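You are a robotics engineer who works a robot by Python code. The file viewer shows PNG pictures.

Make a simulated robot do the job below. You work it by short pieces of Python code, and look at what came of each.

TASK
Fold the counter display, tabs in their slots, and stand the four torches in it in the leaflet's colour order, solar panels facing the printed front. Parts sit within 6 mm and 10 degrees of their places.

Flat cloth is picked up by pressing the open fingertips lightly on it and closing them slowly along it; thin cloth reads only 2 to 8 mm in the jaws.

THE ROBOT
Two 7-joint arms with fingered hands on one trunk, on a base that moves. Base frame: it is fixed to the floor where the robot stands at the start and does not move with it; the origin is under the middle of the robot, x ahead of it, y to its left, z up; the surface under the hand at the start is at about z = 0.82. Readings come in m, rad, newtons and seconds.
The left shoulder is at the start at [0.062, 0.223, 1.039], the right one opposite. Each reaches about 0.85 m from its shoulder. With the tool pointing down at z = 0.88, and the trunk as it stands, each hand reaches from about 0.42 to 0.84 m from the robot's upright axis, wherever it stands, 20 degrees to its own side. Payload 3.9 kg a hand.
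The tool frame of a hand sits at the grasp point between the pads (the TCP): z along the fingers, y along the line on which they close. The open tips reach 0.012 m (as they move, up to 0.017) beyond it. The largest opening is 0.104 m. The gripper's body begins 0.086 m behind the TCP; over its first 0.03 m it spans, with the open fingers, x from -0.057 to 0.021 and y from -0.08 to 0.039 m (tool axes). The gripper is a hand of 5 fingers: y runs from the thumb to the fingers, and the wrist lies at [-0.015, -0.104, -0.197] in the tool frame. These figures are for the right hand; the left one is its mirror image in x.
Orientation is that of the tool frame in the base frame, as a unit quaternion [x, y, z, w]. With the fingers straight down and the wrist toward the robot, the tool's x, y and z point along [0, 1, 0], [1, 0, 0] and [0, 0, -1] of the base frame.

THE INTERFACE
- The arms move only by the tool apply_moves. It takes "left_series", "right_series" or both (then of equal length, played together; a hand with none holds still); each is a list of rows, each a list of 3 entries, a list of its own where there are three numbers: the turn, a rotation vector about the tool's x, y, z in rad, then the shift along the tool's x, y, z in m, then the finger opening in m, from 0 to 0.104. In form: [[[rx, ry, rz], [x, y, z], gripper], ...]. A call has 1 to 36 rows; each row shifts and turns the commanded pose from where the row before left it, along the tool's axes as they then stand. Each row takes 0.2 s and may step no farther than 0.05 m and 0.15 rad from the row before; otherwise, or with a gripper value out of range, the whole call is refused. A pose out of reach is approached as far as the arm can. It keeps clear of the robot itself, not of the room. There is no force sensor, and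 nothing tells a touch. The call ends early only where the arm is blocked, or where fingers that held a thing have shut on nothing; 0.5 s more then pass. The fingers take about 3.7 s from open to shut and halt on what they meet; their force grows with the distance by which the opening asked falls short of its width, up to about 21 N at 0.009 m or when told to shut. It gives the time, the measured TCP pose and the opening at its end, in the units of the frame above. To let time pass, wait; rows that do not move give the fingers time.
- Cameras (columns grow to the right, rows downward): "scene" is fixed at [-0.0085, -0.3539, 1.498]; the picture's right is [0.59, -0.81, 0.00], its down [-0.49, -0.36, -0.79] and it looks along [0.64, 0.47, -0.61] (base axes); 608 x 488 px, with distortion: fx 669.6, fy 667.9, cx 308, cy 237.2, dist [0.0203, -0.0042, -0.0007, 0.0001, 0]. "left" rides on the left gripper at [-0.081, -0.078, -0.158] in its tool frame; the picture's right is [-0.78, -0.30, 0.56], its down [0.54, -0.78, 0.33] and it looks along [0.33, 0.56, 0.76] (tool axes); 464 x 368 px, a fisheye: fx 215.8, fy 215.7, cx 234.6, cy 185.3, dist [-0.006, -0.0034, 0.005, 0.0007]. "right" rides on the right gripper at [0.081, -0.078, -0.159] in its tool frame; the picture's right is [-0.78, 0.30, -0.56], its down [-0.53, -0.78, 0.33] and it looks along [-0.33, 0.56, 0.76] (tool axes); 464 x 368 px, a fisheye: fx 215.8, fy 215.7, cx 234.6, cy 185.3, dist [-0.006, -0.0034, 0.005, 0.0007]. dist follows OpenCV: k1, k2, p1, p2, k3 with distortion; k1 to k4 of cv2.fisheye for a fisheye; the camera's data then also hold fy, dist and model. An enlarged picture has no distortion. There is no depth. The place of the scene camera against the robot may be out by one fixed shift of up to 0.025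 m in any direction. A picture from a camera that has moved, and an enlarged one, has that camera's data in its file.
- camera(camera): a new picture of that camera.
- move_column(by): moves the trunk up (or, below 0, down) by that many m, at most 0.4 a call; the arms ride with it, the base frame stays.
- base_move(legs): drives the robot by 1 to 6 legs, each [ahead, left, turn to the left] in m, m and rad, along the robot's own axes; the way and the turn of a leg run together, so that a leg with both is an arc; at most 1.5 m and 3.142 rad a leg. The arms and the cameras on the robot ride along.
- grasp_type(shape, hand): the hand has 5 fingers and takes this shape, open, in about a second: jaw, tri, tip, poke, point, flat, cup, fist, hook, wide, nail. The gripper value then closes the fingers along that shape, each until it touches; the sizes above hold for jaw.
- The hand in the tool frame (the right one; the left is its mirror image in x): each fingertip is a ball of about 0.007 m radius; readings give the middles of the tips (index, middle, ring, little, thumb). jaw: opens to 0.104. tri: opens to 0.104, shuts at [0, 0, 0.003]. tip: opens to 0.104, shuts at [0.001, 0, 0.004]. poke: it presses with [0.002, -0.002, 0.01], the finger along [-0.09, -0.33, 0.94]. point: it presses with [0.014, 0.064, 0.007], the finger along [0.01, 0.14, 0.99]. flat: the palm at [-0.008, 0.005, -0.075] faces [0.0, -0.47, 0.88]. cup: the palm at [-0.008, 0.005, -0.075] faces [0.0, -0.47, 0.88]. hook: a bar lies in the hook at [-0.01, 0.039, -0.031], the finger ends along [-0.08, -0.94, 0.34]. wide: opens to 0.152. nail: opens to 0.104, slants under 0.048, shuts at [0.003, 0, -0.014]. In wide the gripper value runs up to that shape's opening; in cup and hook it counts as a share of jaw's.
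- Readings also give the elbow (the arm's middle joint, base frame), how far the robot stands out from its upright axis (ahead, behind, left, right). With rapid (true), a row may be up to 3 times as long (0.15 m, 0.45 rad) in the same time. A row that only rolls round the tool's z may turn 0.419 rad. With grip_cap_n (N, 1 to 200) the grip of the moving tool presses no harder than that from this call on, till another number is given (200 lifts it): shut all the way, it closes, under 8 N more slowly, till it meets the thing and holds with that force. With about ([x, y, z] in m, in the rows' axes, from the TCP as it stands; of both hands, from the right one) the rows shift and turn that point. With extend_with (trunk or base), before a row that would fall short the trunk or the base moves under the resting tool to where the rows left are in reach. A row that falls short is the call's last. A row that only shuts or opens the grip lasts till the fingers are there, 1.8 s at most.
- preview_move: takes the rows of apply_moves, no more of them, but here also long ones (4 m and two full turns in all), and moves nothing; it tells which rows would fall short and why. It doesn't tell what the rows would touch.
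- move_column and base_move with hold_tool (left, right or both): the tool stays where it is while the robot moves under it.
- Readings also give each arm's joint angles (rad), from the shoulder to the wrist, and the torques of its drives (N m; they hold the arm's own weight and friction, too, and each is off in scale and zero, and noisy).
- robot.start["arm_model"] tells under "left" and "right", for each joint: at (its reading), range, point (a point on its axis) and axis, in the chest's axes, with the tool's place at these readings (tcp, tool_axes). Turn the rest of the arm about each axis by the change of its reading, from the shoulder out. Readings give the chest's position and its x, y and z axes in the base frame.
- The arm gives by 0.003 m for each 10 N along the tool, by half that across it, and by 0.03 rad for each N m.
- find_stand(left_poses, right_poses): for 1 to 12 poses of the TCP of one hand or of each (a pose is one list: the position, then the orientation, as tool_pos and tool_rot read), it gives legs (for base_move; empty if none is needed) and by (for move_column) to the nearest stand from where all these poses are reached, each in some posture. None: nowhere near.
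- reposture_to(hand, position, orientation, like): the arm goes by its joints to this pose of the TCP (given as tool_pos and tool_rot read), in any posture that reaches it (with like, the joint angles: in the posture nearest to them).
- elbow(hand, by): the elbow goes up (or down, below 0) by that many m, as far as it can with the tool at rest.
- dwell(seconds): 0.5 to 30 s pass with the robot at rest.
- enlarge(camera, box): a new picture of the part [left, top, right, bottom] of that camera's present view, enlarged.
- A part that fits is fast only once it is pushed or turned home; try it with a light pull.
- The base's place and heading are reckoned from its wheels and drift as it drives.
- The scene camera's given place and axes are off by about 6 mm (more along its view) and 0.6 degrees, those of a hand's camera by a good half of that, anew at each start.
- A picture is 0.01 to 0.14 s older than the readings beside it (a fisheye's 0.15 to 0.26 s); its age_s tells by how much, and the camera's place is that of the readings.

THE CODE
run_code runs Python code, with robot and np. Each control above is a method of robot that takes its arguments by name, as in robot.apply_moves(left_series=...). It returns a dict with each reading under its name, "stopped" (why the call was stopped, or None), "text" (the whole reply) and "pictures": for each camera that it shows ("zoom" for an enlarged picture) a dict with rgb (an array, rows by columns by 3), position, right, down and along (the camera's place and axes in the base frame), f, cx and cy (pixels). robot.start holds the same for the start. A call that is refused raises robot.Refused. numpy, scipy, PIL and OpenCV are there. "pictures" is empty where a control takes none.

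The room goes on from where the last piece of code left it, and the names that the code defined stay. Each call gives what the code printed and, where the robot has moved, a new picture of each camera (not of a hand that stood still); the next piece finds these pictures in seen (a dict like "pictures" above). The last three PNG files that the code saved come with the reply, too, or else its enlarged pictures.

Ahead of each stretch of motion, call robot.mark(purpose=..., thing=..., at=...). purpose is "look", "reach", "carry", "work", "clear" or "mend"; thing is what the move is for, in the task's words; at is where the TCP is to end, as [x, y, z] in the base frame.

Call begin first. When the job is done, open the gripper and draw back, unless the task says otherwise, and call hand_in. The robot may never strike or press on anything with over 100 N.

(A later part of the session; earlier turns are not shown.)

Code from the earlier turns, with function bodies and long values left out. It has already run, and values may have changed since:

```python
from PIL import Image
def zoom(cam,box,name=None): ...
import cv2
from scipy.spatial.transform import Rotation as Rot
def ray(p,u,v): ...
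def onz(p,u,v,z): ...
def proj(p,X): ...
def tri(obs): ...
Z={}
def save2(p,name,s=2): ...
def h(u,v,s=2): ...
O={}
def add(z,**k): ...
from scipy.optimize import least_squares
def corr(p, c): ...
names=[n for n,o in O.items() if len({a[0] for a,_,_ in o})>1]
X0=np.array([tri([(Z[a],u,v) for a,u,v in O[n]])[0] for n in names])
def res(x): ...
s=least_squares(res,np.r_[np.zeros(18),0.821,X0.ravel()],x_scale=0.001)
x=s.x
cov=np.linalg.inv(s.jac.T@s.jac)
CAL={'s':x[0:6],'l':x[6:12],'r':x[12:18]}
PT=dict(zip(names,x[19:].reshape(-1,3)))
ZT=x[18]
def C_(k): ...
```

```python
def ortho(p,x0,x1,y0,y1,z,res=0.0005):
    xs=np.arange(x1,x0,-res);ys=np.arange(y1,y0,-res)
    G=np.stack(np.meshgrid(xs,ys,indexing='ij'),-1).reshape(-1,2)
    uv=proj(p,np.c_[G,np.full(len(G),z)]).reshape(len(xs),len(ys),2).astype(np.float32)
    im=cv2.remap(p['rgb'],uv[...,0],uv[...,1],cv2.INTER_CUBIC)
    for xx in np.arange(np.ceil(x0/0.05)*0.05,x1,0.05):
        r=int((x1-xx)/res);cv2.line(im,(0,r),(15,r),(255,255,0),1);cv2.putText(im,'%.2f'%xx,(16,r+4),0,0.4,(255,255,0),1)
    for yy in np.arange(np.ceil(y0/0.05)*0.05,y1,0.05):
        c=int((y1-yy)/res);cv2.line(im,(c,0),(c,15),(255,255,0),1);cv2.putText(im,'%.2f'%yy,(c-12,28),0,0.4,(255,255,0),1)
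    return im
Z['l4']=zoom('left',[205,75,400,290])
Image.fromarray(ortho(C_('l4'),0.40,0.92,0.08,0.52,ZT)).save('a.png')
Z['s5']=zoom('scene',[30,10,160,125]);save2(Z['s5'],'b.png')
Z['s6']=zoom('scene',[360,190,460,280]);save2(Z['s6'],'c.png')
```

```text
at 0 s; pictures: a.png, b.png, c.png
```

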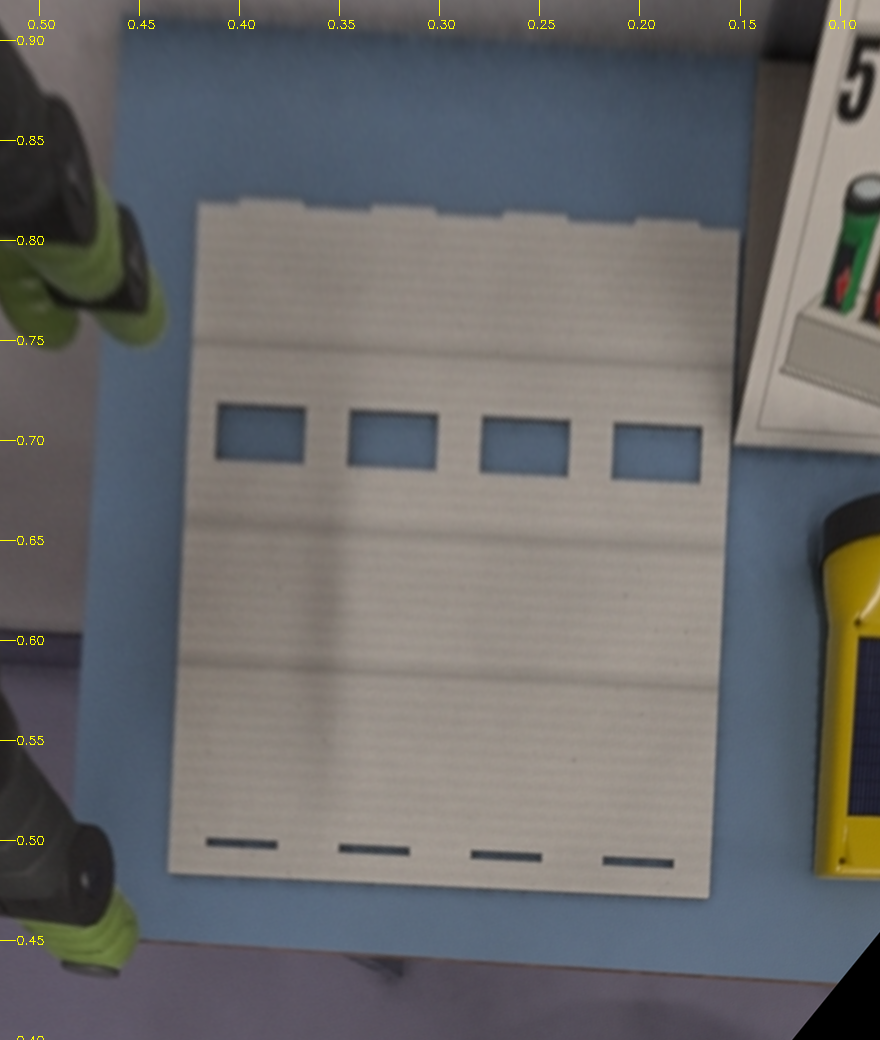

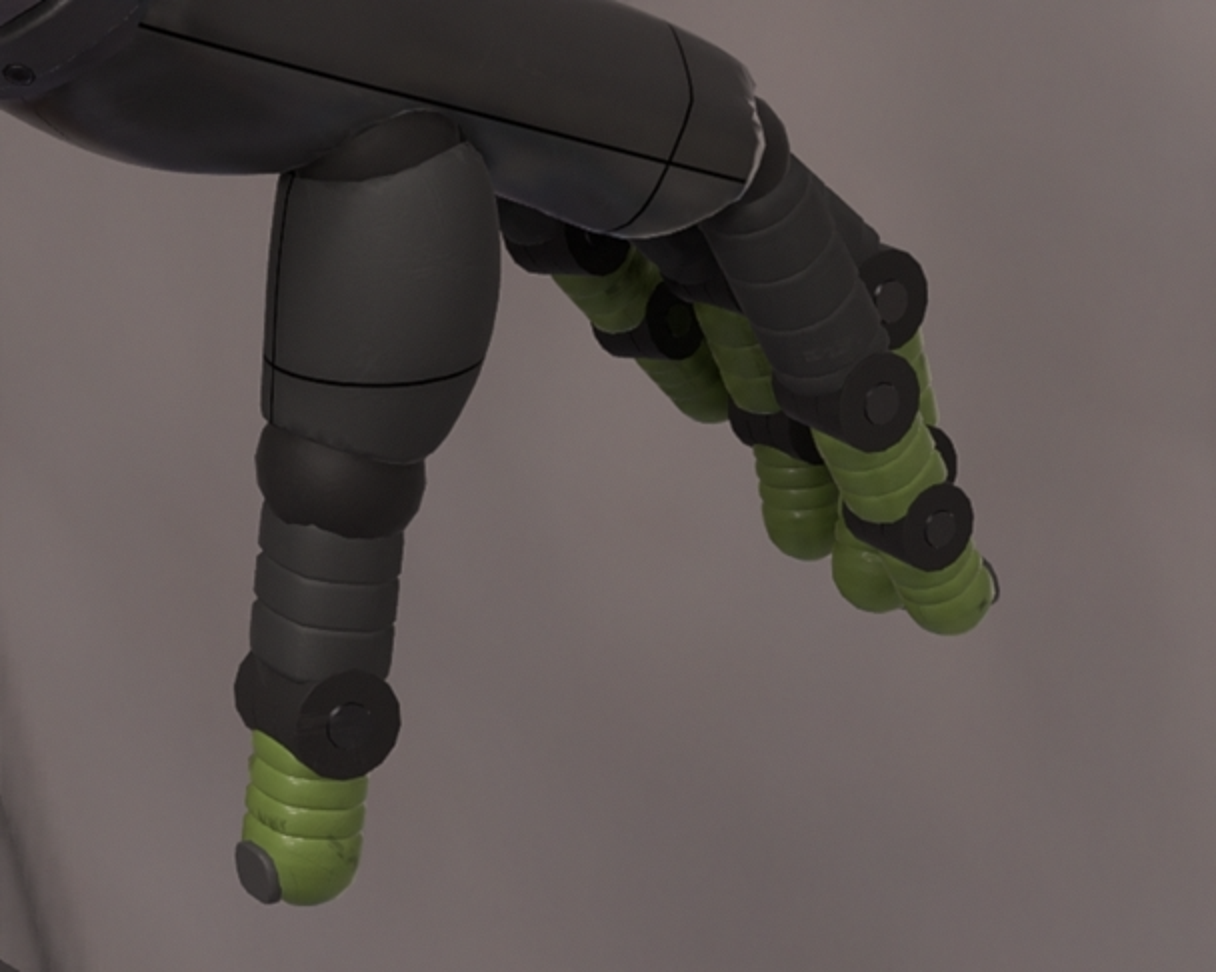

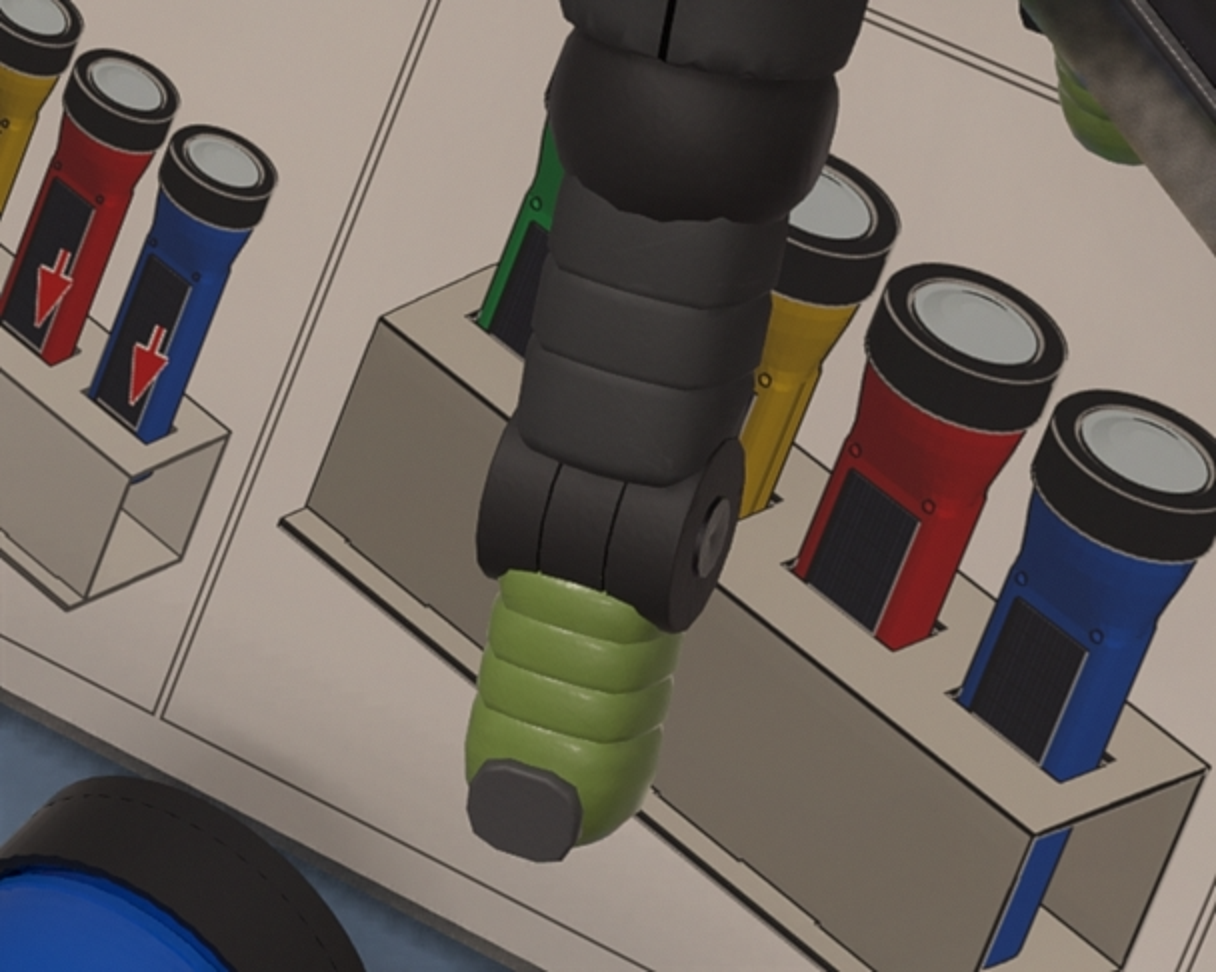

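```python
S=dict(robot.start)
AM=robot.start['arm_model']
def orth(M):
    U,_,Vt=np.linalg.svd(M);return U@Vt
def fk(hand,q,full=False):
    m=AM[hand];R=np.eye(3);t=np.zeros(3);pts=[]
    for i in range(7):
        a=np.array(m['axis'][i]);a=a/np.linalg.norm(a);p=np.array(m['point'][i])
        pts.append(R@p+t)
        Ri=Rot.from_rotvec(a*(q[i]-m['at'][i])).as_matrix()
        t=R@(p-Ri@p)+t;R=R@Ri
    P=R@np.array(m['tcp'])+t;A=R@orth(np.array(m['tool_axes']).T)
    return (P,A,np.array(pts)) if full else (P,A)
def chest(s=None):
    s=s or S
    return np.array(s['chest position']),orth(np.array(s['chest axes']).T)
def ik(hand,P,A,q0,ch,w=0.02):
    cp,cR=ch;Pl=cR.T@(np.array(P)-cp);Al=cR.T@A
    rg=np.array(AM[hand]['range']);q0=np.clip(q0,rg[:,0]+1e-3,rg[:,1]-1e-3)
    def f(q):
        p,a=fk(hand,q)
        return np.r_[(p-Pl)*10,Rot.from_matrix(a@Al.T).as_rotvec()*2,w*(q-q0)]
    s=least_squares(f,q0,bounds=(rg[:,0],rg[:,1]))
    return s.x,np.linalg.norm(s.fun[:3])/10,np.linalg.norm(s.fun[3:6])/2
def yz(y,z):
    z=np.array(z,float);z/=np.linalg.norm(z);y=np.array(y,float);y=y-z*(y@z);y/=np.linalg.norm(y)
    return np.stack([np.cross(y,z),y,z],1)
def pose7(P,A): return [float(v) for v in np.r_[P,Rot.from_matrix(A).as_quat()]]
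DOWN=yz([1,0,0],[0,0,-1])
Lp=[pose7([0.82,0.31,0.825],DOWN),pose7([0.58,0.31,1.03],DOWN),pose7([0.5,0.31,0.86],DOWN)]
Rp=[pose7([0.53,0.08,0.81],yz([0,1,0],[0,0,-1]))]
print(robot.find_stand(left_poses=Lp,right_poses=Rp)['text'])
for sgn in (1,-1):
  for hand in ('right','left'):
    pp=[pose7([0.57,y,0.84],yz([0,sgn,0],[0.12,0,-1])) for y in (0.09,-0.18)]+[pose7([0.54,y,z],yz([0,sgn,0],[1,0,0])) for y in (0.2,0.4) for z in (0.92,1.0)]
    print(hand,sgn,robot.find_stand(**{hand+'_poses':pp})['text'])
Z['r3']=zoom('right',[0,200,200,367]);save2(Z['r3'],'a.png')
Z['l5']=zoom('left',[180,180,463,367]);save2(Z['l5'],'b.png')
```

```text
legs: [[0.15, -0.075, 0.0]]
by: -0.1
right 1 legs: [[0.075, 0.15, 0.0]]
by: 0.0
left 1 legs: [[0.075, -0.225, 0.0]]
by: 0.0
right -1 legs: [[0.0, 0.3, 0.0], [0.0, 0.0, 0.262]]
by: -0.1
left -1 legs: [[0.075, -0.075, 0.0]]
by: 0.0
at 0 s; pictures: scene, a.png, b.png
```

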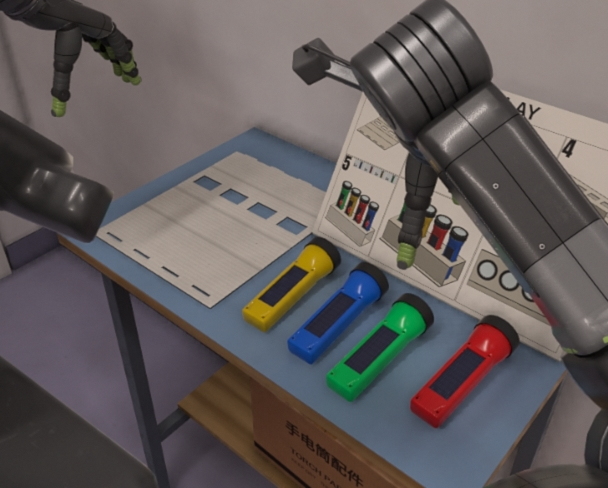

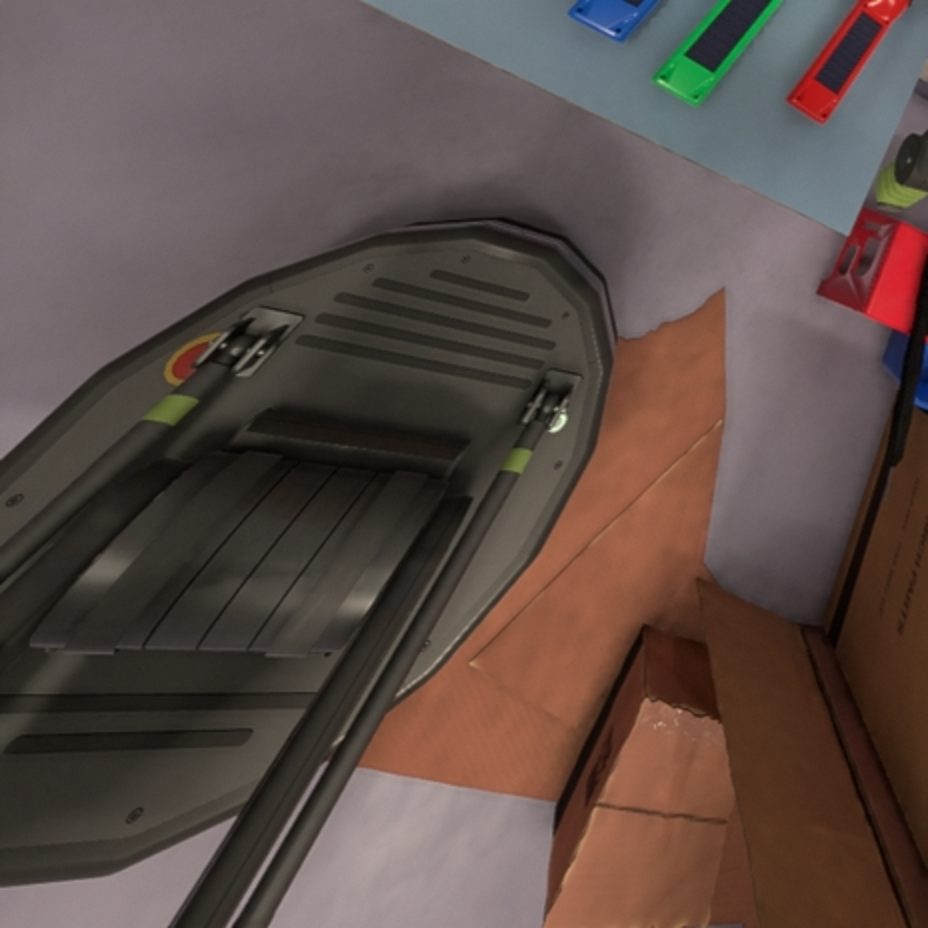

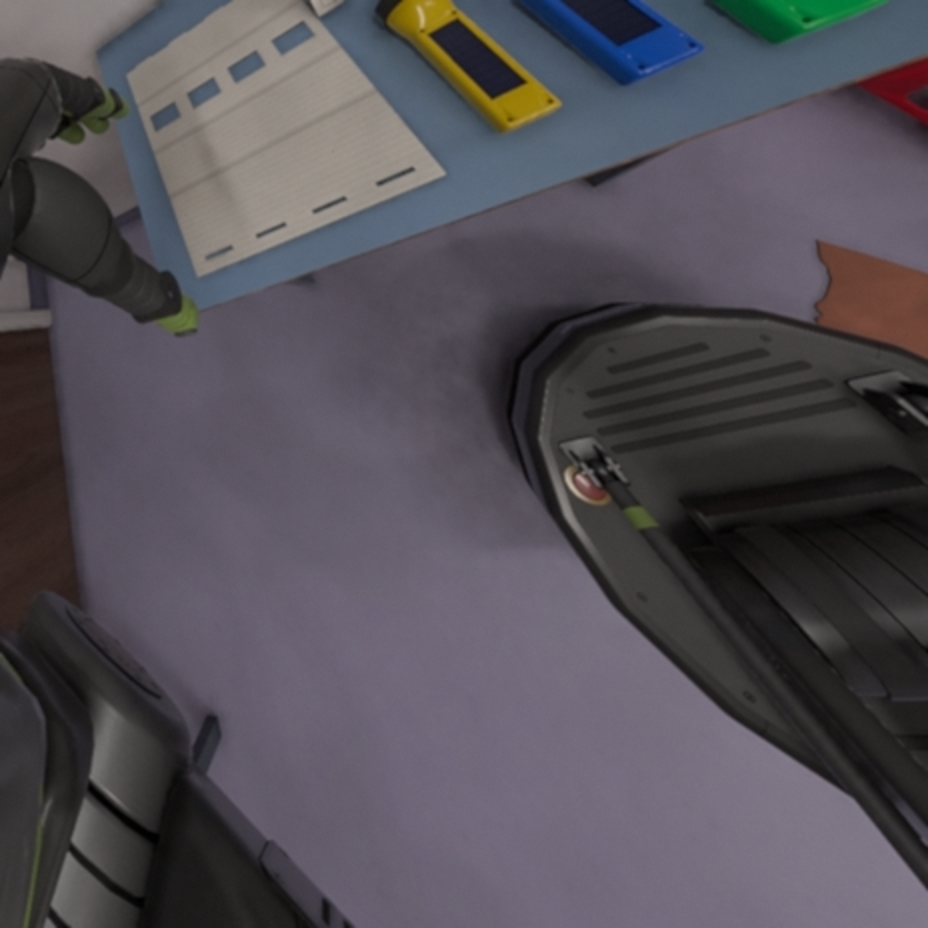

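```python
print(tri([(C_('r3'),*h(195,360)),(C_('l5'),*h(587,484))]))
for z in (0.05,0.15,0.25):
    print(z,[onz(C_('l5'),*h(*p),z) for p in [(560,322),(612,304),(660,304),(512,400)]])
print('legs',onz(C_('l5'),*h(310,280),0),onz(C_('l5'),*h(594,185),0))
SC=corr(robot.start['pictures']['scene'],CAL['s'])
print('table',[onz(SC,u,v,0.816) for u,v in [(57,232),(253,127),(565,365),(484,487),(400,463),(200,328)]])
rng=np.random.default_rng(0)
def best(hand,P,A,ch,n=6):
    rg=np.array(AM[hand]['range']);out=[]
    for i in range(n):
        q0=np.array(AM[hand]['at']) if i==0 else rng.uniform(rg[:,0],rg[:,1])
        q,ep,er=ik(hand,P,A,q0,ch,w=0.005)
        out.append((ep*10+er,q,ep,er))
        if i==0 and ep<0.001 and er<0.01: break
    return min(out,key=lambda o:o[0])[1:]+(len(out),)
cp,cR=chest()
for dx,dy in [(0.1,0.15),(0.1,0.05)]:
    ch=(cp+[dx,dy,0],cR);print('stand',dx,dy)
    for nm,hand,P,A in [('far','left',[0.82,0.31,0.825],DOWN),('up','left',[0.58,0.31,1.0],DOWN),('front','left',[0.5,0.31,0.86],DOWN),
        ('hold','right',[0.53,0.08,0.81],yz([0,1,0],[0,0,-1])),('hold45','right',[0.5,0.1,0.81],yz([1,1,0],[0,0,-1])),
        ('pickY','right',[0.57,0.09,0.84],yz([0,1,0],[.12,0,-1])),('pickR','right',[0.57,-0.18,0.84],yz([0,1,0],[.12,0,-1])),
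        ('put1','right',[0.54,0.4,0.92],yz([0,1,0],[1,0,0])),('put4','right',[0.54,0.2,0.92],yz([0,1,0],[1,0,0])),('put4u','right',[0.54,0.2,1.0],yz([0,1,0],[1,0,0]))]:
        q,ep,er,n=best(hand,P,A,ch);print(nm,q,round(ep,4),round(er,3),n)
```

```text
(array([0.0851, 0.1936, 0.2551]), [0.0021163514397002418, 0.0021163514397002027])
0.05 [array([0.2555, 0.0369, 0.05  ]), array([ 0.2582, -0.0539,  0.05  ]), array([ 0.2372, -0.1116,  0.05  ]), array([0.1595, 0.1993, 0.05  ])]
0.15 [array([0.2672, 0.0551, 0.15  ]), array([ 0.2697, -0.0282,  0.15  ]), array([ 0.2504, -0.0811,  0.15  ]), array([0.1792, 0.204 , 0.15  ])]
0.25 [array([0.279 , 0.0733, 0.25  ]), array([ 0.2812, -0.0025,  0.25  ]), array([ 0.2637, -0.0506,  0.25  ]), array([0.1989, 0.2088, 0.25  ])]
legs [0.5062 0.4452 0.    ] [ 0.4593 -0.2068  0.    ]
table [array([0.4519, 0.4841, 0.816 ]), array([0.9104, 0.4589, 0.816 ]), array([ 0.6708, -0.2733,  0.816 ]), array([ 0.4464, -0.2641,  0.816 ]), array([ 0.417 , -0.1759,  0.816 ]), array([0.4343, 0.1503, 0.816 ])]
stand 0.1 0.15
far [ 1.4571  0.382  -1.0312  1.118   0.7594 -1.2768  0.6159] 0.0 0.0 1
up [ 1.617   0.6672 -0.8253  2.0806  1.1099 -1.9935  1.0834] 0.0 0.0 1
front [ 1.2253  0.8126 -0.9128  2.4971  0.8594 -1.9076  1.2918] 0.0 0.0 1
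hold [-1.1473  2.397   1.1625  1.95   -1.1151  0.713   2.5133] 0.0 0.0 6
hold45 [ 1.3649  0.7358 -1.2758  2.3159 -2.1969  1.2966 -2.3959] 0.0 0.0 1
pickY [ 1.0633  0.4425 -0.6336  1.884   1.3072 -1.6286 -0.5595] 0.0 0.0 6
pickR [ 1.9168 -0.295   1.7773  1.6778  1.6786  2.0071  0.2106] 0.0 0.0 6
put1 [ 2.0202 -0.4014 -2.0539  1.7968  0.0689 -1.469   0.6221] 0.0 0.0 6
put4 [-0.0791 -0.4014 -0.526   2.3892 -2.8623  0.8696  0.9075] 0.0046 0.052 6
put4u [ 2.9671 -0.4014 -2.3758  2.4439 -2.8623  1.3995 -1.5982] 0.0065 0.076 6
stand 0.1 0.05
far [ 1.4238  0.5485 -0.9553  1.1147  0.8492 -1.2265  0.4341] 0.0 0.0 1
up [ 1.526   0.9566 -0.7016  2.0777  1.2022 -1.8645  0.8545] 0.0 0.0 1
front [ 1.1861  1.3126 -0.8724  2.4932  1.0231 -1.4781  1.1031] 0.0 0.0 1
hold [ 1.5355  0.4949 -1.4069  1.8484 -1.5737  1.053   2.8637] 0.0 0.0 6
hold45 [ 1.436   0.3909 -1.3746  2.1526 -2.2918  1.3882 -2.2267] 0.0 0.0 1
pickY [ 1.5815  0.4451 -1.3605  1.7732  1.5213 -1.0823 -0.3228] 0.0 0.0 6
pickR [ 2.0444  1.1181 -1.9451  1.8399  2.1725 -0.9717 -1.1118] 0.0 0.0 6
put1 [ 1.2388 -0.4014 -1.5709  1.4792 -0.4351 -1.1247 -0.1588] 0.0145 0.077 6
put4 [ 1.0799  0.0806 -1.4625  2.1312 -0.4604 -1.2784 -0.3854] 0.0 0.0 6
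put4u [ 2.6335 -0.2869 -2.1603  2.1893 -2.8623  1.3796 -2.0639] 0.0 0.0 1
at 0 s; pictures: none, as the robot has not moved
```

```python
from scipy.spatial.transform import Slerp
def RY(a): return Rot.from_rotvec([0,np.radians(a),0]).as_matrix()
def RZ(a): return Rot.from_rotvec([0,0,np.radians(a)]).as_matrix()
def RX(a): return Rot.from_rotvec([np.radians(a),0,0]).as_matrix()
def cur(hand,s=None):
    s=s or S
    return np.array(s[hand+'_tool_pos'],float),Rot.from_quat(s[hand+'_tool_rot']).as_matrix()
def follow(hand,wps,ch,q=None,verbose=True):
    q=np.array(S[hand+'_joint angles']) if q is None else q
    p,a=fk(hand,q);P0=ch[0]+ch[1]@p;A0=ch[1]@a
    for nm,P,A in wps:
        sl=Slerp([0,1],Rot.from_matrix([A0,A]));we=0;wr=0
        for t in np.linspace(0,1,7)[1:]:
            q,ep,er=ik(hand,P0+(np.array(P)-P0)*t,sl(t).as_matrix(),q,ch);we=max(we,ep);wr=max(wr,er)
        P0,A0=np.array(P),A
        el=ch[0]+ch[1]@fk(hand,q,True)[2][3]
        if verbose: print('  ',nm,np.round(q,2),round(we,4),round(wr,3),np.round(el,2))
    return q
for dx,dy in [(0.07,0.0),(0.07,0.06)]:
    ch=(cp+[dx,dy,0],cR);print('stand',dx,dy)
    follow('right',[('hold60',[0.47,0.09,0.81],RZ(60)@DOWN),('hold75',[0.49,0.08,0.81],RZ(75)@DOWN)],ch)
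    q=follow('left',[('far',[0.80,0.29,0.82],RY(8)@DOWN),('A',[0.70,0.29,0.88],DOWN),('B',[0.66,0.29,0.93],RY(-45)@DOWN),('C',[0.52,0.3,0.9],RY(-10)@DOWN),('front',[0.47,0.3,0.84],DOWN)],ch)
    for sg,tl in ((-1,0),(-1,20),(1,0),(1,20)):
        print(' grip',sg,tl)
        G=RY(tl-7)@yz([0,sg,0],[0,0,-1]);F=RY(-83)@G
        follow('left',[('pickY',[0.57,0.09,0.84],G),('pickR',[0.57,-0.18,0.84],G),('up',[0.57,-0.1,0.98],G),('put4u',[0.54,0.2,1.0],F),('put4',[0.54,0.2,0.92],F),('put1',[0.54,0.4,0.92],F)],ch,q)
```

```text
stand 0.07 0.0
   hold60 [ 1.42  0.3  -1.34  2.02 -2.18  1.28 -2.53] 0.0 0.0 [ 0.43 -0.3   0.94]
   hold75 [ 1.43  0.35 -1.32  1.9  -1.93  1.16 -2.96] 0.0 0.0 [ 0.43 -0.32  0.94]
   far [ 1.52  0.45 -0.93  0.79  0.93 -1.28  0.22] 0.0 0.0 [0.43 0.35 0.98]
   A [ 1.36  0.81 -0.86  1.58  0.93 -1.44  0.56] 0.0 0.0 [0.36 0.45 0.96]
   B [ 0.84  1.13 -0.65  2.18  0.11 -0.92  1.15] 0.0 0.0 [0.24 0.51 0.93]
   C [ 1.    1.38 -0.61  2.39  0.98 -1.32  0.95] 0.0 0.0 [0.2  0.54 1.  ]
   front [ 0.89  1.48 -0.68  2.45  1.01 -1.27  1.01] 0.0 0.0 [0.17 0.55 1.02]
 grip -1 0
   pickY [ 1.26  0.64 -0.9   1.77  1.53 -1.39 -0.65] 0.0 0.0 [0.38 0.41 0.92]
   pickR [ 1.43 -0.05 -1.12  1.32  1.24 -1.27 -0.39] 0.0 0.0 [0.44 0.19 0.94]
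   up [ 1.63  0.09 -0.93  1.44  1.44 -1.52 -0.35] 0.0 0.0 [0.46 0.24 1.01]
   put4u [ 0.26  1.28 -0.07  2.51  0.52 -0.37 -0.72] 0.0038 0.016 [0.16 0.54 0.95]
   put4 [ 0.02  1.09 -0.11  2.46  0.31 -0.27 -0.85] 0.0027 0.012 [0.13 0.51 0.88]
   put1 [-1.06  1.23  0.98  2.03  0.15  0.51 -0.42] 0.0 0.0 [0.05 0.54 1.  ]
 grip -1 20
   pickY [ 1.31  0.5  -0.87  1.45  1.7  -1.62 -0.64] 0.0 0.0 [0.4  0.37 0.92]
   pickR [ 1.47 -0.16 -1.04  0.95  1.51 -1.41 -0.52] 0.0 0.0 [0.44 0.15 0.96]
   up [ 1.66  0.   -0.9   1.1   1.66 -1.64 -0.38] 0.0 0.0 [0.46 0.21 1.02]
   put4u [ 0.95  1.4  -0.53  2.47  1.1  -0.63 -0.76] 0.0 0.0 [0.19 0.54 1.  ]
   put4 [ 0.65  1.42 -0.58  2.48  0.66 -0.44 -0.58] 0.0 0.0 [0.17 0.54 0.99]
   put1 [ 0.64  1.97 -0.89  2.04  0.51  0.52 -0.33] 0.0 0.0 [0.09 0.53 1.15]
 grip 1 0
   pickY [ 1.91  0.22 -1.78  1.62  1.47 -2.01  2.95] 0.0 0.0 [0.45 0.27 1.08]
   pickR [ 1.77 -0.4  -1.57  0.96  1.3  -2.    2.88] 0.0336 0.183 [0.43 0.08 1.04]
   up [ 2.29 -0.4  -1.93  0.87  1.93 -2.01  2.69] 0.0274 0.154 [0.39 0.08 1.18]
   put4u [ 0.78  0.37 -0.89  2.45 -1.01 -2.01  2.3 ] 0.06 0.666 [0.32 0.33 0.79]
   put4 [ 0.59  0.46 -0.97  2.35 -1.07 -1.91  2.59] 0.0 0.0 [0.26 0.35 0.77]
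   put1 [ 0.03  1.06 -0.23  2.42 -0.6  -1.47  3.  ] 0.0 0.0 [0.13 0.51 0.87]
 grip 1 20
   pickY [ 1.96  0.12 -1.9   1.31  1.74 -2.01  2.6 ] 0.0 0.0 [0.45 0.24 1.1 ]
   pickR [ 1.8  -0.4  -1.58  0.79  1.53 -2.01  2.66] 0.0456 0.248 [0.43 0.08 1.05]
   up [ 2.31 -0.4  -2.11  0.75  2.23 -2.01  2.41] 0.0394 0.225 [0.39 0.08 1.19]
   put4u [ 1.75  0.93 -1.46  2.51  0.41 -2.01  3.  ] 0.0362 0.378 [0.34 0.47 1.04]
   put4 [ 0.57  0.21 -0.71  2.42 -0.96 -1.98  2.05] 0.0374 0.254 [0.27 0.28 0.75]
   put1 [ 0.2   0.57  0.11  2.5  -0.27 -1.55  2.07] 0.0053 0.014 [0.16 0.4  0.76]
stand 0.07 0.06
   hold60 [ 1.37  0.49 -1.28  2.14 -2.13  1.27 -2.62] 0.0 0.0 [ 0.41 -0.3   0.93]
   hold75 [ 1.54  0.56 -1.44  2.01 -1.81  1.03 -3.  ] 0.0 0.0 [ 0.42 -0.32  0.98]
   far [ 1.52  0.38 -0.97  0.84  0.89 -1.3   0.34] 0.0 0.0 [0.44 0.39 0.98]
   A [ 1.39  0.7  -0.91  1.61  0.86 -1.5   0.68] 0.0 0.0 [0.38 0.48 0.96]
   B [ 0.98  0.98 -0.82  2.21  0.03 -1.11  1.16] 0.0 0.0 [0.28 0.55 0.91]
   C [ 1.16  1.13 -0.73  2.44  0.87 -1.58  1.07] 0.0 0.0 [0.27 0.57 0.97]
   front [ 1.03  1.19 -0.79  2.51  0.91 -1.57  1.13] 0.0 0.0 [0.24 0.58 0.96]
 grip -1 0
   pickY [ 1.32  0.51 -0.97  1.74  1.45 -1.36 -0.55] 0.0 0.0 [0.4  0.43 0.92]
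   pickR [ 1.48 -0.23 -1.15  1.1   1.23 -1.21 -0.42] 0.0 0.0 [0.44 0.19 0.96]
   up [ 1.68 -0.06 -0.98  1.28  1.4  -1.47 -0.35] 0.0 0.0 [0.46 0.25 1.03]
   put4u [ 0.84  1.17 -0.69  2.51  0.27 -0.53 -0.51] 0.0142 0.05 [0.23 0.58 0.94]
   put4 [ 0.37  0.99 -0.52  2.51  0.01 -0.5  -0.64] 0.0128 0.045 [0.18 0.55 0.86]
   put1 [-0.8   1.21  0.74  2.19  0.01  0.3  -0.34] 0.0 0.0 [0.06 0.59 0.97]
 grip -1 20
   pickY [ 1.33  0.37 -0.91  1.42  1.65 -1.58 -0.57] 0.0 0.0 [0.42 0.39 0.92]
   pickR [ 1.54 -0.38 -1.03  0.62  1.51 -1.36 -0.62] 0.0 0.0 [0.43 0.15 0.99]
   up [ 1.71 -0.16 -0.91  0.91  1.61 -1.59 -0.42] 0.0 0.0 [0.45 0.21 1.04]
   put4u [ 1.13  1.09 -0.66  2.51  0.89 -0.94 -0.61] 0.0009 0.004 [0.27 0.57 0.96]
   put4 [ 0.77  1.08 -0.65  2.51  0.6  -0.78 -0.64] 0.0034 0.013 [0.24 0.57 0.91]
   put1 [ 0.69  1.9  -0.85  2.21  0.55  0.29 -0.38] 0.0 0.0 [0.1  0.6  1.13]
 grip 1 0
   pickY [ 1.91  0.04 -1.78  1.46  1.52 -2.01  2.97] 0.0 0.0 [0.46 0.28 1.08]
   pickR [ 1.79 -0.4  -1.57  1.    1.33 -1.86  2.92] 0.0593 0.33 [0.43 0.14 1.05]
   up [ 2.2  -0.4  -1.71  0.89  1.73 -2.01  2.77] 0.0538 0.298 [0.4  0.14 1.16]
   put4u [ 2.97 -0.18 -2.57  1.82  1.95 -1.23  3.  ] 0.0789 0.865 [0.26 0.21 1.33]
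   put4 [ 2.97 -0.28 -2.57  1.9   2.06 -1.11  3.  ] 0.0813 0.975 [0.26 0.18 1.33]
   put1 [ 0.46  1.04 -0.75  2.46 -0.67 -1.75  2.99] 0.0001 0.001 [0.19 0.56 0.87]
 grip 1 20
   pickY [ 1.96 -0.06 -1.92  1.13  1.81 -2.01  2.6 ] 0.0 0.0 [0.45 0.24 1.1 ]
   pickR [ 1.81 -0.4  -1.57  0.85  1.56 -1.88  2.72] 0.0699 0.387 [0.43 0.14 1.05]
   up [ 2.22 -0.4  -1.84  0.74  2.03 -2.01  2.53] 0.065 0.357 [0.4  0.14 1.17]
   put4u [ 2.97  0.12 -2.43  2.01  1.79 -1.28  3.  ] 0.0516 0.58 [0.26 0.31 1.34]
   put4 [ 2.97 -0.24 -2.57  1.96  2.08 -1.08  3.  ] 0.0585 0.677 [0.26 0.19 1.33]
   put1 [ 0.35  0.52 -0.2   2.51 -0.49 -1.73  2.12] 0.0641 0.689 [0.2  0.44 0.76]
at 0 s; pictures: none, as the robot has not moved
```

```python
robot.mark(purpose='reach',thing='counter display',at=[0.81,0.29,0.83])
r=robot.base_move(legs=[[0.07,0,0]]);S=r;print(r['text'])
r=robot.grasp_type(shape='nail',hand='left');print(r['left_fingertips'],r['left_grip_width'])
r=robot.grasp_type(shape='flat',hand='right');S=r;print(r['text'])
```

```text
t: 1.7
left_tool_pos: [0.5438, 0.339, 1.1]
left_tool_rot: [0.707, 0.708, 0.0, 0.0]
left_grip_width: 0.1038
left_shape: jaw
left_fingertips: [[-0.0069, 0.0581, 0.0035], [0.0102, 0.0589, 0.004], [0.0281, 0.0598, -0.0005], [0.0425, 0.0568, -0.019], [0.0008, -0.0587, 0.0019]]
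left_joint angles: [1.772, 0.981, -0.618, 1.838, 1.314, -2.033, 0.625]
left_joint torques: [10.5, 0.54, 5.2, 0.08, -0.42, 0.69, 0.06]
left_elbow: [0.3234, 0.4899, 1.059]
right_tool_pos: [0.5453, -0.1483, 1.1067]
right_tool_rot: [0.707, 0.707, -0.002, 0.002]
right_grip_width: 0.1037
right_shape: jaw
right_fingertips: [[0.0056, 0.0577, 0.003], [-0.0114, 0.0593, 0.0044], [-0.0281, 0.0587, 0.0006], [-0.0421, 0.0576, -0.0192], [-0.0004, -0.0595, 0.0022]]
right_joint angles: [2.0, 0.642, -0.935, 1.881, -1.787, 2.018, -2.053]
right_joint torques: [16.05, -0.73, 3.64, -0.8, -1.14, -0.39, -0.02]
right_elbow: [0.3921, -0.4061, 1.1139]
trunk travel left (down, up): [-0.165, 0.227]
robot x, y, heading: [0.0684, 0.0006, 0.001]
stands out: [0.553, 0.424, 0.577, 0.475]
chest position: [0.1015, 0.0098, 1.0455]
chest axes: [[0.9817, -0.0013, -0.1906], [-0.0001, 1.0, -0.0077], [0.1906, 0.0075, 0.9816]]
[[-0.0005, 0.0583, 0.002], [0.0089, -0.0047, -0.0418], [0.025, -0.0068, -0.0531], [0.0364, -0.0085, -0.0546], [0.0008, -0.0587, 0.0019]] 0.0984
t: 3.5
left_tool_pos: [0.5448, 0.3387, 1.099]
left_tool_rot: [0.707, 0.708, -0.001, 0.0]
left_grip_width: 0.0983
left_shape: nail
left_fingertips: [[-0.0005, 0.0583, 0.002], [0.0089, -0.0043, -0.0471], [0.0253, -0.0067, -0.0546], [0.037, -0.0079, -0.0616], [-0.0001, -0.0599, 0.0018]]
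left_joint angles: [1.77, 0.981, -0.618, 1.836, 1.314, -2.033, 0.625]
left_joint torques: [10.28, 0.02, 5.13, -0.06, -0.4, 0.56, 0.04]
left_elbow: [0.3231, 0.4891, 1.0601]
right_tool_pos: [0.5472, -0.1484, 1.1064]
right_tool_rot: [0.707, 0.707, -0.002, 0.001]
right_grip_width: 0.0001
right_shape: flat
right_fingertips: [[0.0119, 0.0967, -0.0241], [-0.0102, 0.1039, -0.0172], [-0.0326, 0.0941, -0.0206], [-0.0524, 0.0715, -0.0311], [0.0488, 0.051, -0.0446]]
right_joint angles: [1.998, 0.642, -0.937, 1.881, -1.789, 2.016, -2.054]
right_joint torques: [15.47, -1.21, 3.76, -0.53, -1.2, -0.44, -0.05]
right_elbow: [0.3921, -0.4061, 1.1139]
trunk travel left (down, up): [-0.165, 0.227]
robot x, y, heading: [0.0683, 0.0007, 0.001]
stands out: [0.592, 0.423, 0.577, 0.475]
chest position: [0.1017, 0.0098, 1.0455]
chest axes: [[0.9816, -0.0013, -0.191], [-0.0002, 1.0, -0.0076], [0.191, 0.0075, 0.9816]]
at 4 s; pictures: scene, right, left
```

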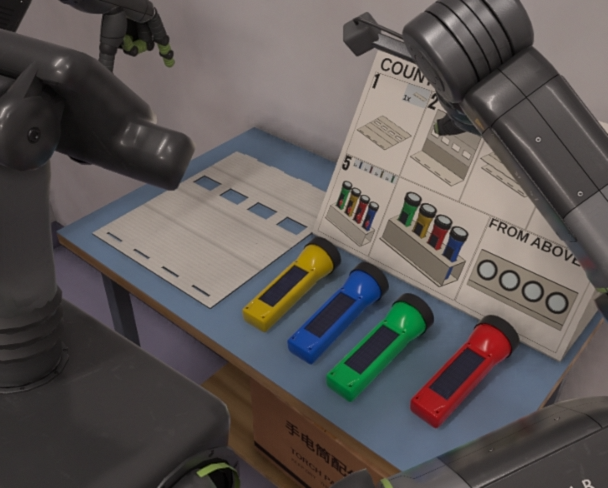

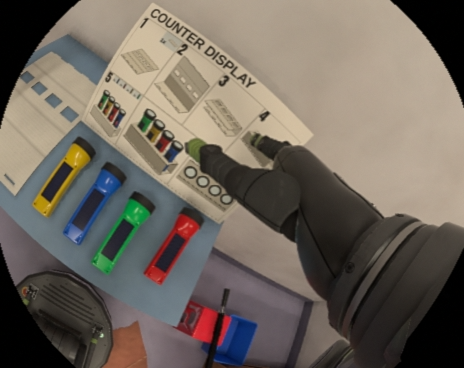

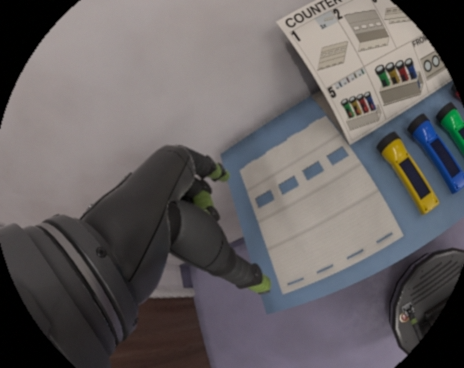

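```python
Z['l6']=zoom('left',[215,95,415,310]);Z['r4']=zoom('right',[0,40,215,290])
CMD={k:cur(k) for k in ('left','right')};GR={'left':0.104,'right':0.104}
def dens(P0,A0,g0,wps,v,w):
    # wps: (P,A,g[,n]) -> list of poses, one per row
    out=[]
    for wp in wps:
        P,A,g=wp[:3];P=P0 if P is None else np.array(P,float);A=A0 if A is None else A;g=g0 if g is None else g
        ang=np.linalg.norm(Rot.from_matrix(A0.T@A).as_rotvec())
        n=wp[3] if len(wp)>3 else max(1,int(np.ceil(max(np.linalg.norm(P-P0)/v,ang/w)-1e-6)))
        sl=Slerp([0,1],Rot.from_matrix([A0,A]))
        for i in range(1,n+1): out.append((P0+(P-P0)*i/n,sl(i/n).as_matrix(),g0+(g-g0)*i/n))
        P0,A0,g0=P,A,g
    return out
def torows(P0,A0,poses):
    rows=[]
    for P,A,g in poses:
        rows.append([[float(v) for v in Rot.from_matrix(A0.T@A).as_rotvec()],[float(v) for v in A0.T@(P-P0)],float(g)]);P0,A0=P,A
    return rows
def status(hands=('left','right')):
    for k in hands:
        P,A=cur(k);print(k,'pos',P,'err mm',np.round((P-CMD[k][0])*1000,1),'rot err',np.round(np.degrees(Rot.from_matrix(A@CMD[k][1].T).as_rotvec()),2),'grip',S[k+'_grip_width'],'\n  q',S[k+'_joint angles'],'tau',S[k+'_joint torques'])
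LOG=[]
def go(left=None,right=None,v=0.03,w=0.12,preview=False,quiet=False,**kw):
    global S
    ps={k:dens(*CMD[k],GR[k],wp,v,w) for k,wp in (('left',left),('right',right)) if wp}
    n=max(len(p) for p in ps.values())
    for k in ps: ps[k]+= [ps[k][-1]]*(n-len(ps[k]))
    if preview:
        st=int(np.ceil(n/36));idx=sorted(set(list(range(st-1,n,st))+[n-1]))[-36:]
        r=robot.preview_move(**{k+'_series':torows(*CMD[k],[p[i] for i in idx]) for k,p in ps.items()});print(n,'rows;',r['text']);return r
    for i in range(0,n,36):
        r=robot.apply_moves(**{k+'_series':torows(*CMD[k],p[i:i+36]) for k,p in ps.items()},**kw);S=r
        LOG.append({a:b for a,b in r.items() if a!='pictures'})
        for k,p in ps.items():
            e=p[i:i+36][-1];CMD[k]=(e[0],e[1]);GR[k]=e[2]
        if r['stopped']:
            print('STOPPED',r['stopped'],r['text']);status()
            for k in ps: CMD[k]=cur(k)
            return r
    if not quiet: print('t',S['t']);status(tuple(ps))
    return r
def tips(hand,s=None):
    s=s or S;P,A=cur(hand,s);return P+np.array(s[hand+'_fingertips'])@A.T
# blank frame: origin at the middle of the near edge
ex=(PT['cFL']-PT['cNL']+PT['cFR']-PT['cNR']);ex[2]=0;ex/=np.linalg.norm(ex)
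BYAW=np.degrees(np.arctan2(ex[1],ex[0]));B0=(PT['cNL']+PT['cNR'])/2
def B(u,w,z=0): return B0+RZ(BYAW)@np.array([u,w,z])
print(BYAW,B0)
ft=np.array(S['right_fingertips'])
A0=RY(10)@DOWN;d=A0@(ft[0]-ft[1]);roll=-np.degrees(np.arctan2(d[2],d[1]))
AH=RZ(68)@RX(roll)@A0;print(roll,(RZ(-BYAW)@AH@(ft-ft[1]).T).T)
PH=B(0.070,-0.135+0.018,0.007)-AH@ft[1]
AN=RZ(BYAW)@RY(5)@DOWN
L=[(B(0.335-0.02,0,0.05),AN,0.04,14)];R_=[(PH+[0,0,0.04],AH,0.104,14)]
follow('right',[('h',PH,AH)],chest())
go(L,R_,preview=True);
```

```text
-2.6011519827790375 [0.4773 0.3006 0.8174]
-20.003887581571057 [[-0.0241  0.0023 -0.    ]
 [ 0.      0.      0.    ]
 [ 0.0152 -0.015   0.0124]
 [ 0.0214 -0.0388  0.0326]
 [-0.0797 -0.0221  0.0138]]
   h [ 1.61  0.16 -1.48  1.95 -2.21  1.46 -2.64] 0.0 0.0 [ 0.46 -0.25  0.99]
14 rows; every row is in reach
left fingertips at the last pose, as now bent (base frame): [[0.849, 0.283, 0.862], [0.792, 0.295, 0.916], [0.79, 0.311, 0.924], [0.79, 0.323, 0.931], [0.731, 0.289, 0.872]]
right fingertips at the last pose, as now bent (base frame): [[0.516, 0.182, 0.864], [0.541, 0.18, 0.865], [0.554, 0.164, 0.877], [0.561, 0.14, 0.898], [0.46, 0.161, 0.877]]
at 4 s; pictures: scene, 037_zoom.png, 038_zoom.png
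```

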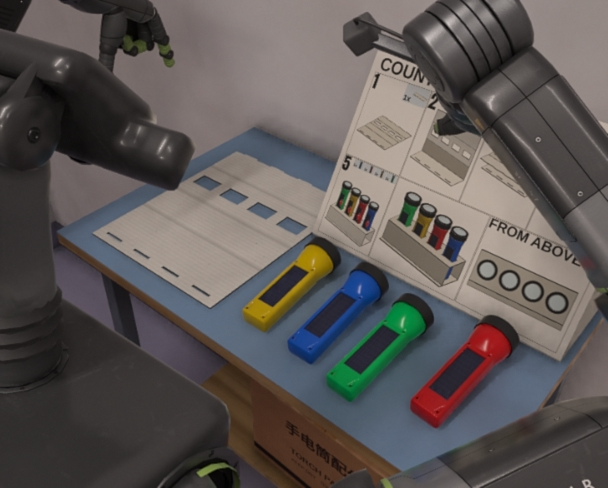

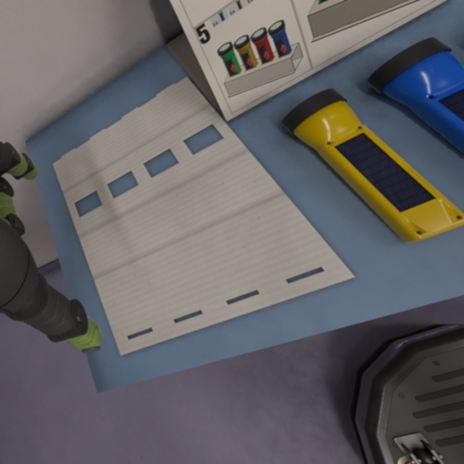

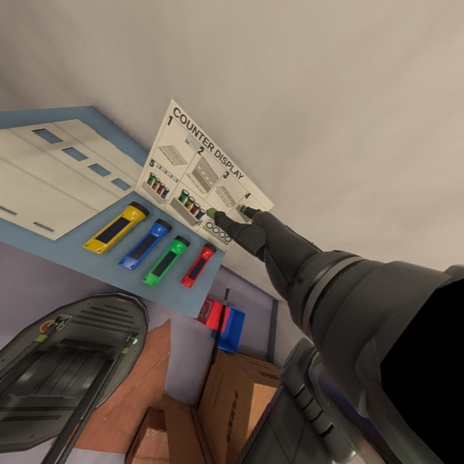

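```python
Z['r4']=zoom('right',[0,40,150,230]);Z['l6']=zoom('left',[232,108,410,300])
robot.mark(purpose='reach',thing='counter display',at=[float(v) for v in B(0.315,0,0.004)])
go(L,R_);print(S['left_fingertips'],S['right_fingertips'],S['chest position'])
```

```text
t 7.6
left pos [0.7908 0.2827 0.8691] err mm [-1.1 -3.6  1.7] rot err [ 0.12 -0.22 -0.08] grip 0.0406 
  q [1.566, 0.552, -0.988, 1.031, 0.983, -1.346, 0.309] tau [17.54, 1.36, 6.13, 2.87, -0.23, 0.57, 0.05]
right pos [0.4929 0.084  0.8618] err mm [-0.3 -2.6 -0.1] rot err [ 0.01 -0.07  0.01] grip 0.0001 
  q [1.799, 0.185, -1.511, 2.002, -2.059, 1.415, -2.562] tau [17.08, 0.14, 5.5, 0.7, -1.22, -0.26, 0.06]
[[-0.0008, 0.0277, -0.0138], [0.0089, -0.0043, -0.0471], [0.0253, -0.0067, -0.0546], [0.0364, -0.0085, -0.0608], [-0.0009, -0.0276, -0.0148]] [[0.0115, 0.0949, -0.0203], [-0.0102, 0.1058, -0.018], [-0.032, 0.0986, -0.0239], [-0.054, 0.0733, -0.0329], [0.0404, 0.0561, -0.0473]] [0.1023, 0.009, 1.0469]
at 8 s; pictures: scene, right, left, 041_zoom.png, 042_zoom.png
```

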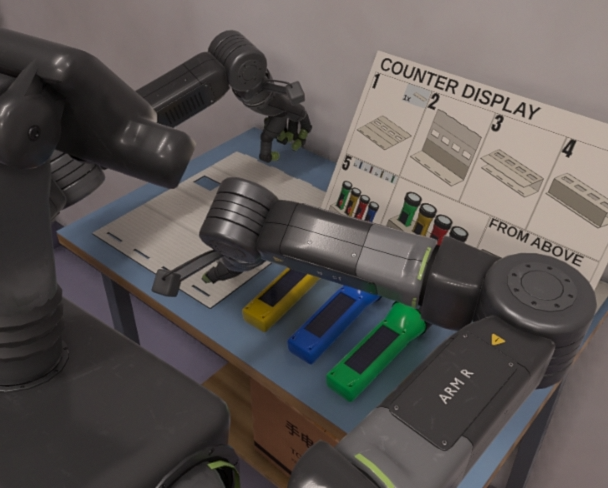

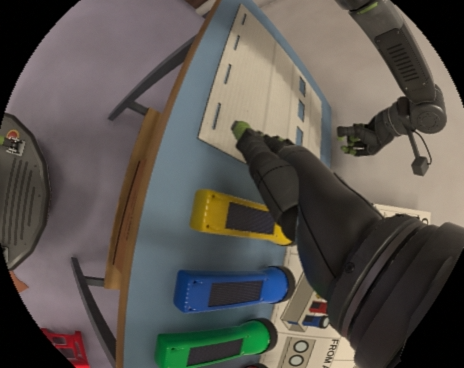

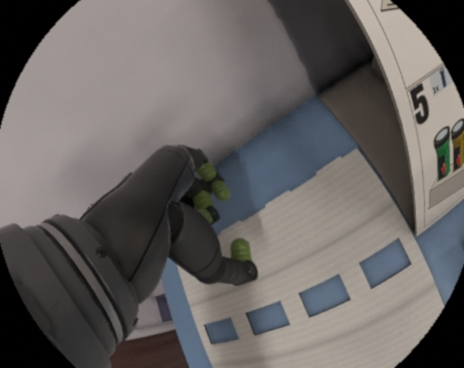

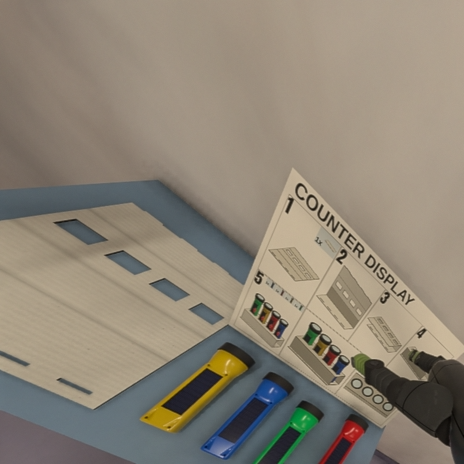

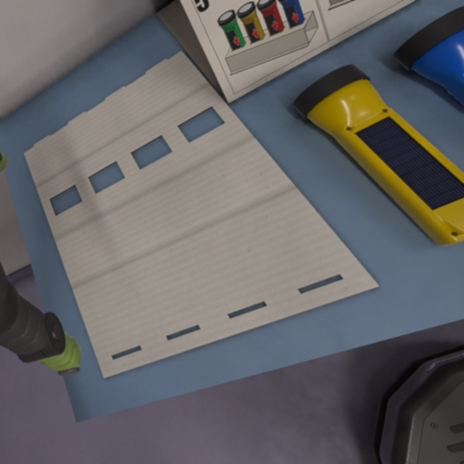

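```python
Z['r5']=zoom('right',[318,105,388,175]);save2(Z['r5'],'a.png')
Z['s7']=zoom('scene',[235,95,335,175]);save2(Z['s7'],'b.png')
Z['l7']=zoom('left',[195,135,425,365]);save2(Z['l7'],'c.png')
Z['r6']=zoom('right',[175,0,345,170]);Z['r7']=zoom('right',[140,175,310,367])
S1=S
print(tips('left'))
for k in ('r5','s7','l7'): print(k,proj(C_(k),tips('left')[[0,4]])*2+.5)
for n in ('h1NL','h1FL','h4FR','h4NR','cFR'): print(n,proj(C_('l7'),PT[n])*2+.5)
```

```text
[[0.8195 0.2805 0.8805]
 [0.7909 0.2915 0.9164]
 [0.7899 0.3079 0.9241]
 [0.7891 0.3191 0.9305]
 [0.7645 0.283  0.8861]]
r5 [[297.4916 602.4736]
 [264.4045 501.0102]]
s7 [[733.4204 600.3789]
 [481.9437 718.1616]]
l7 [[102.5586 139.4201]
 [134.4808 239.0219]]
h1NL [[ 76.2783 463.7867]]
h1FL [[ 63.5693 407.6519]]
h4FR [[487.6403 241.3331]]
h4NR [[549.507  313.9396]]
cFR [[363.8976  53.632 ]]
at 8 s; pictures: a.png, b.png, c.png
```

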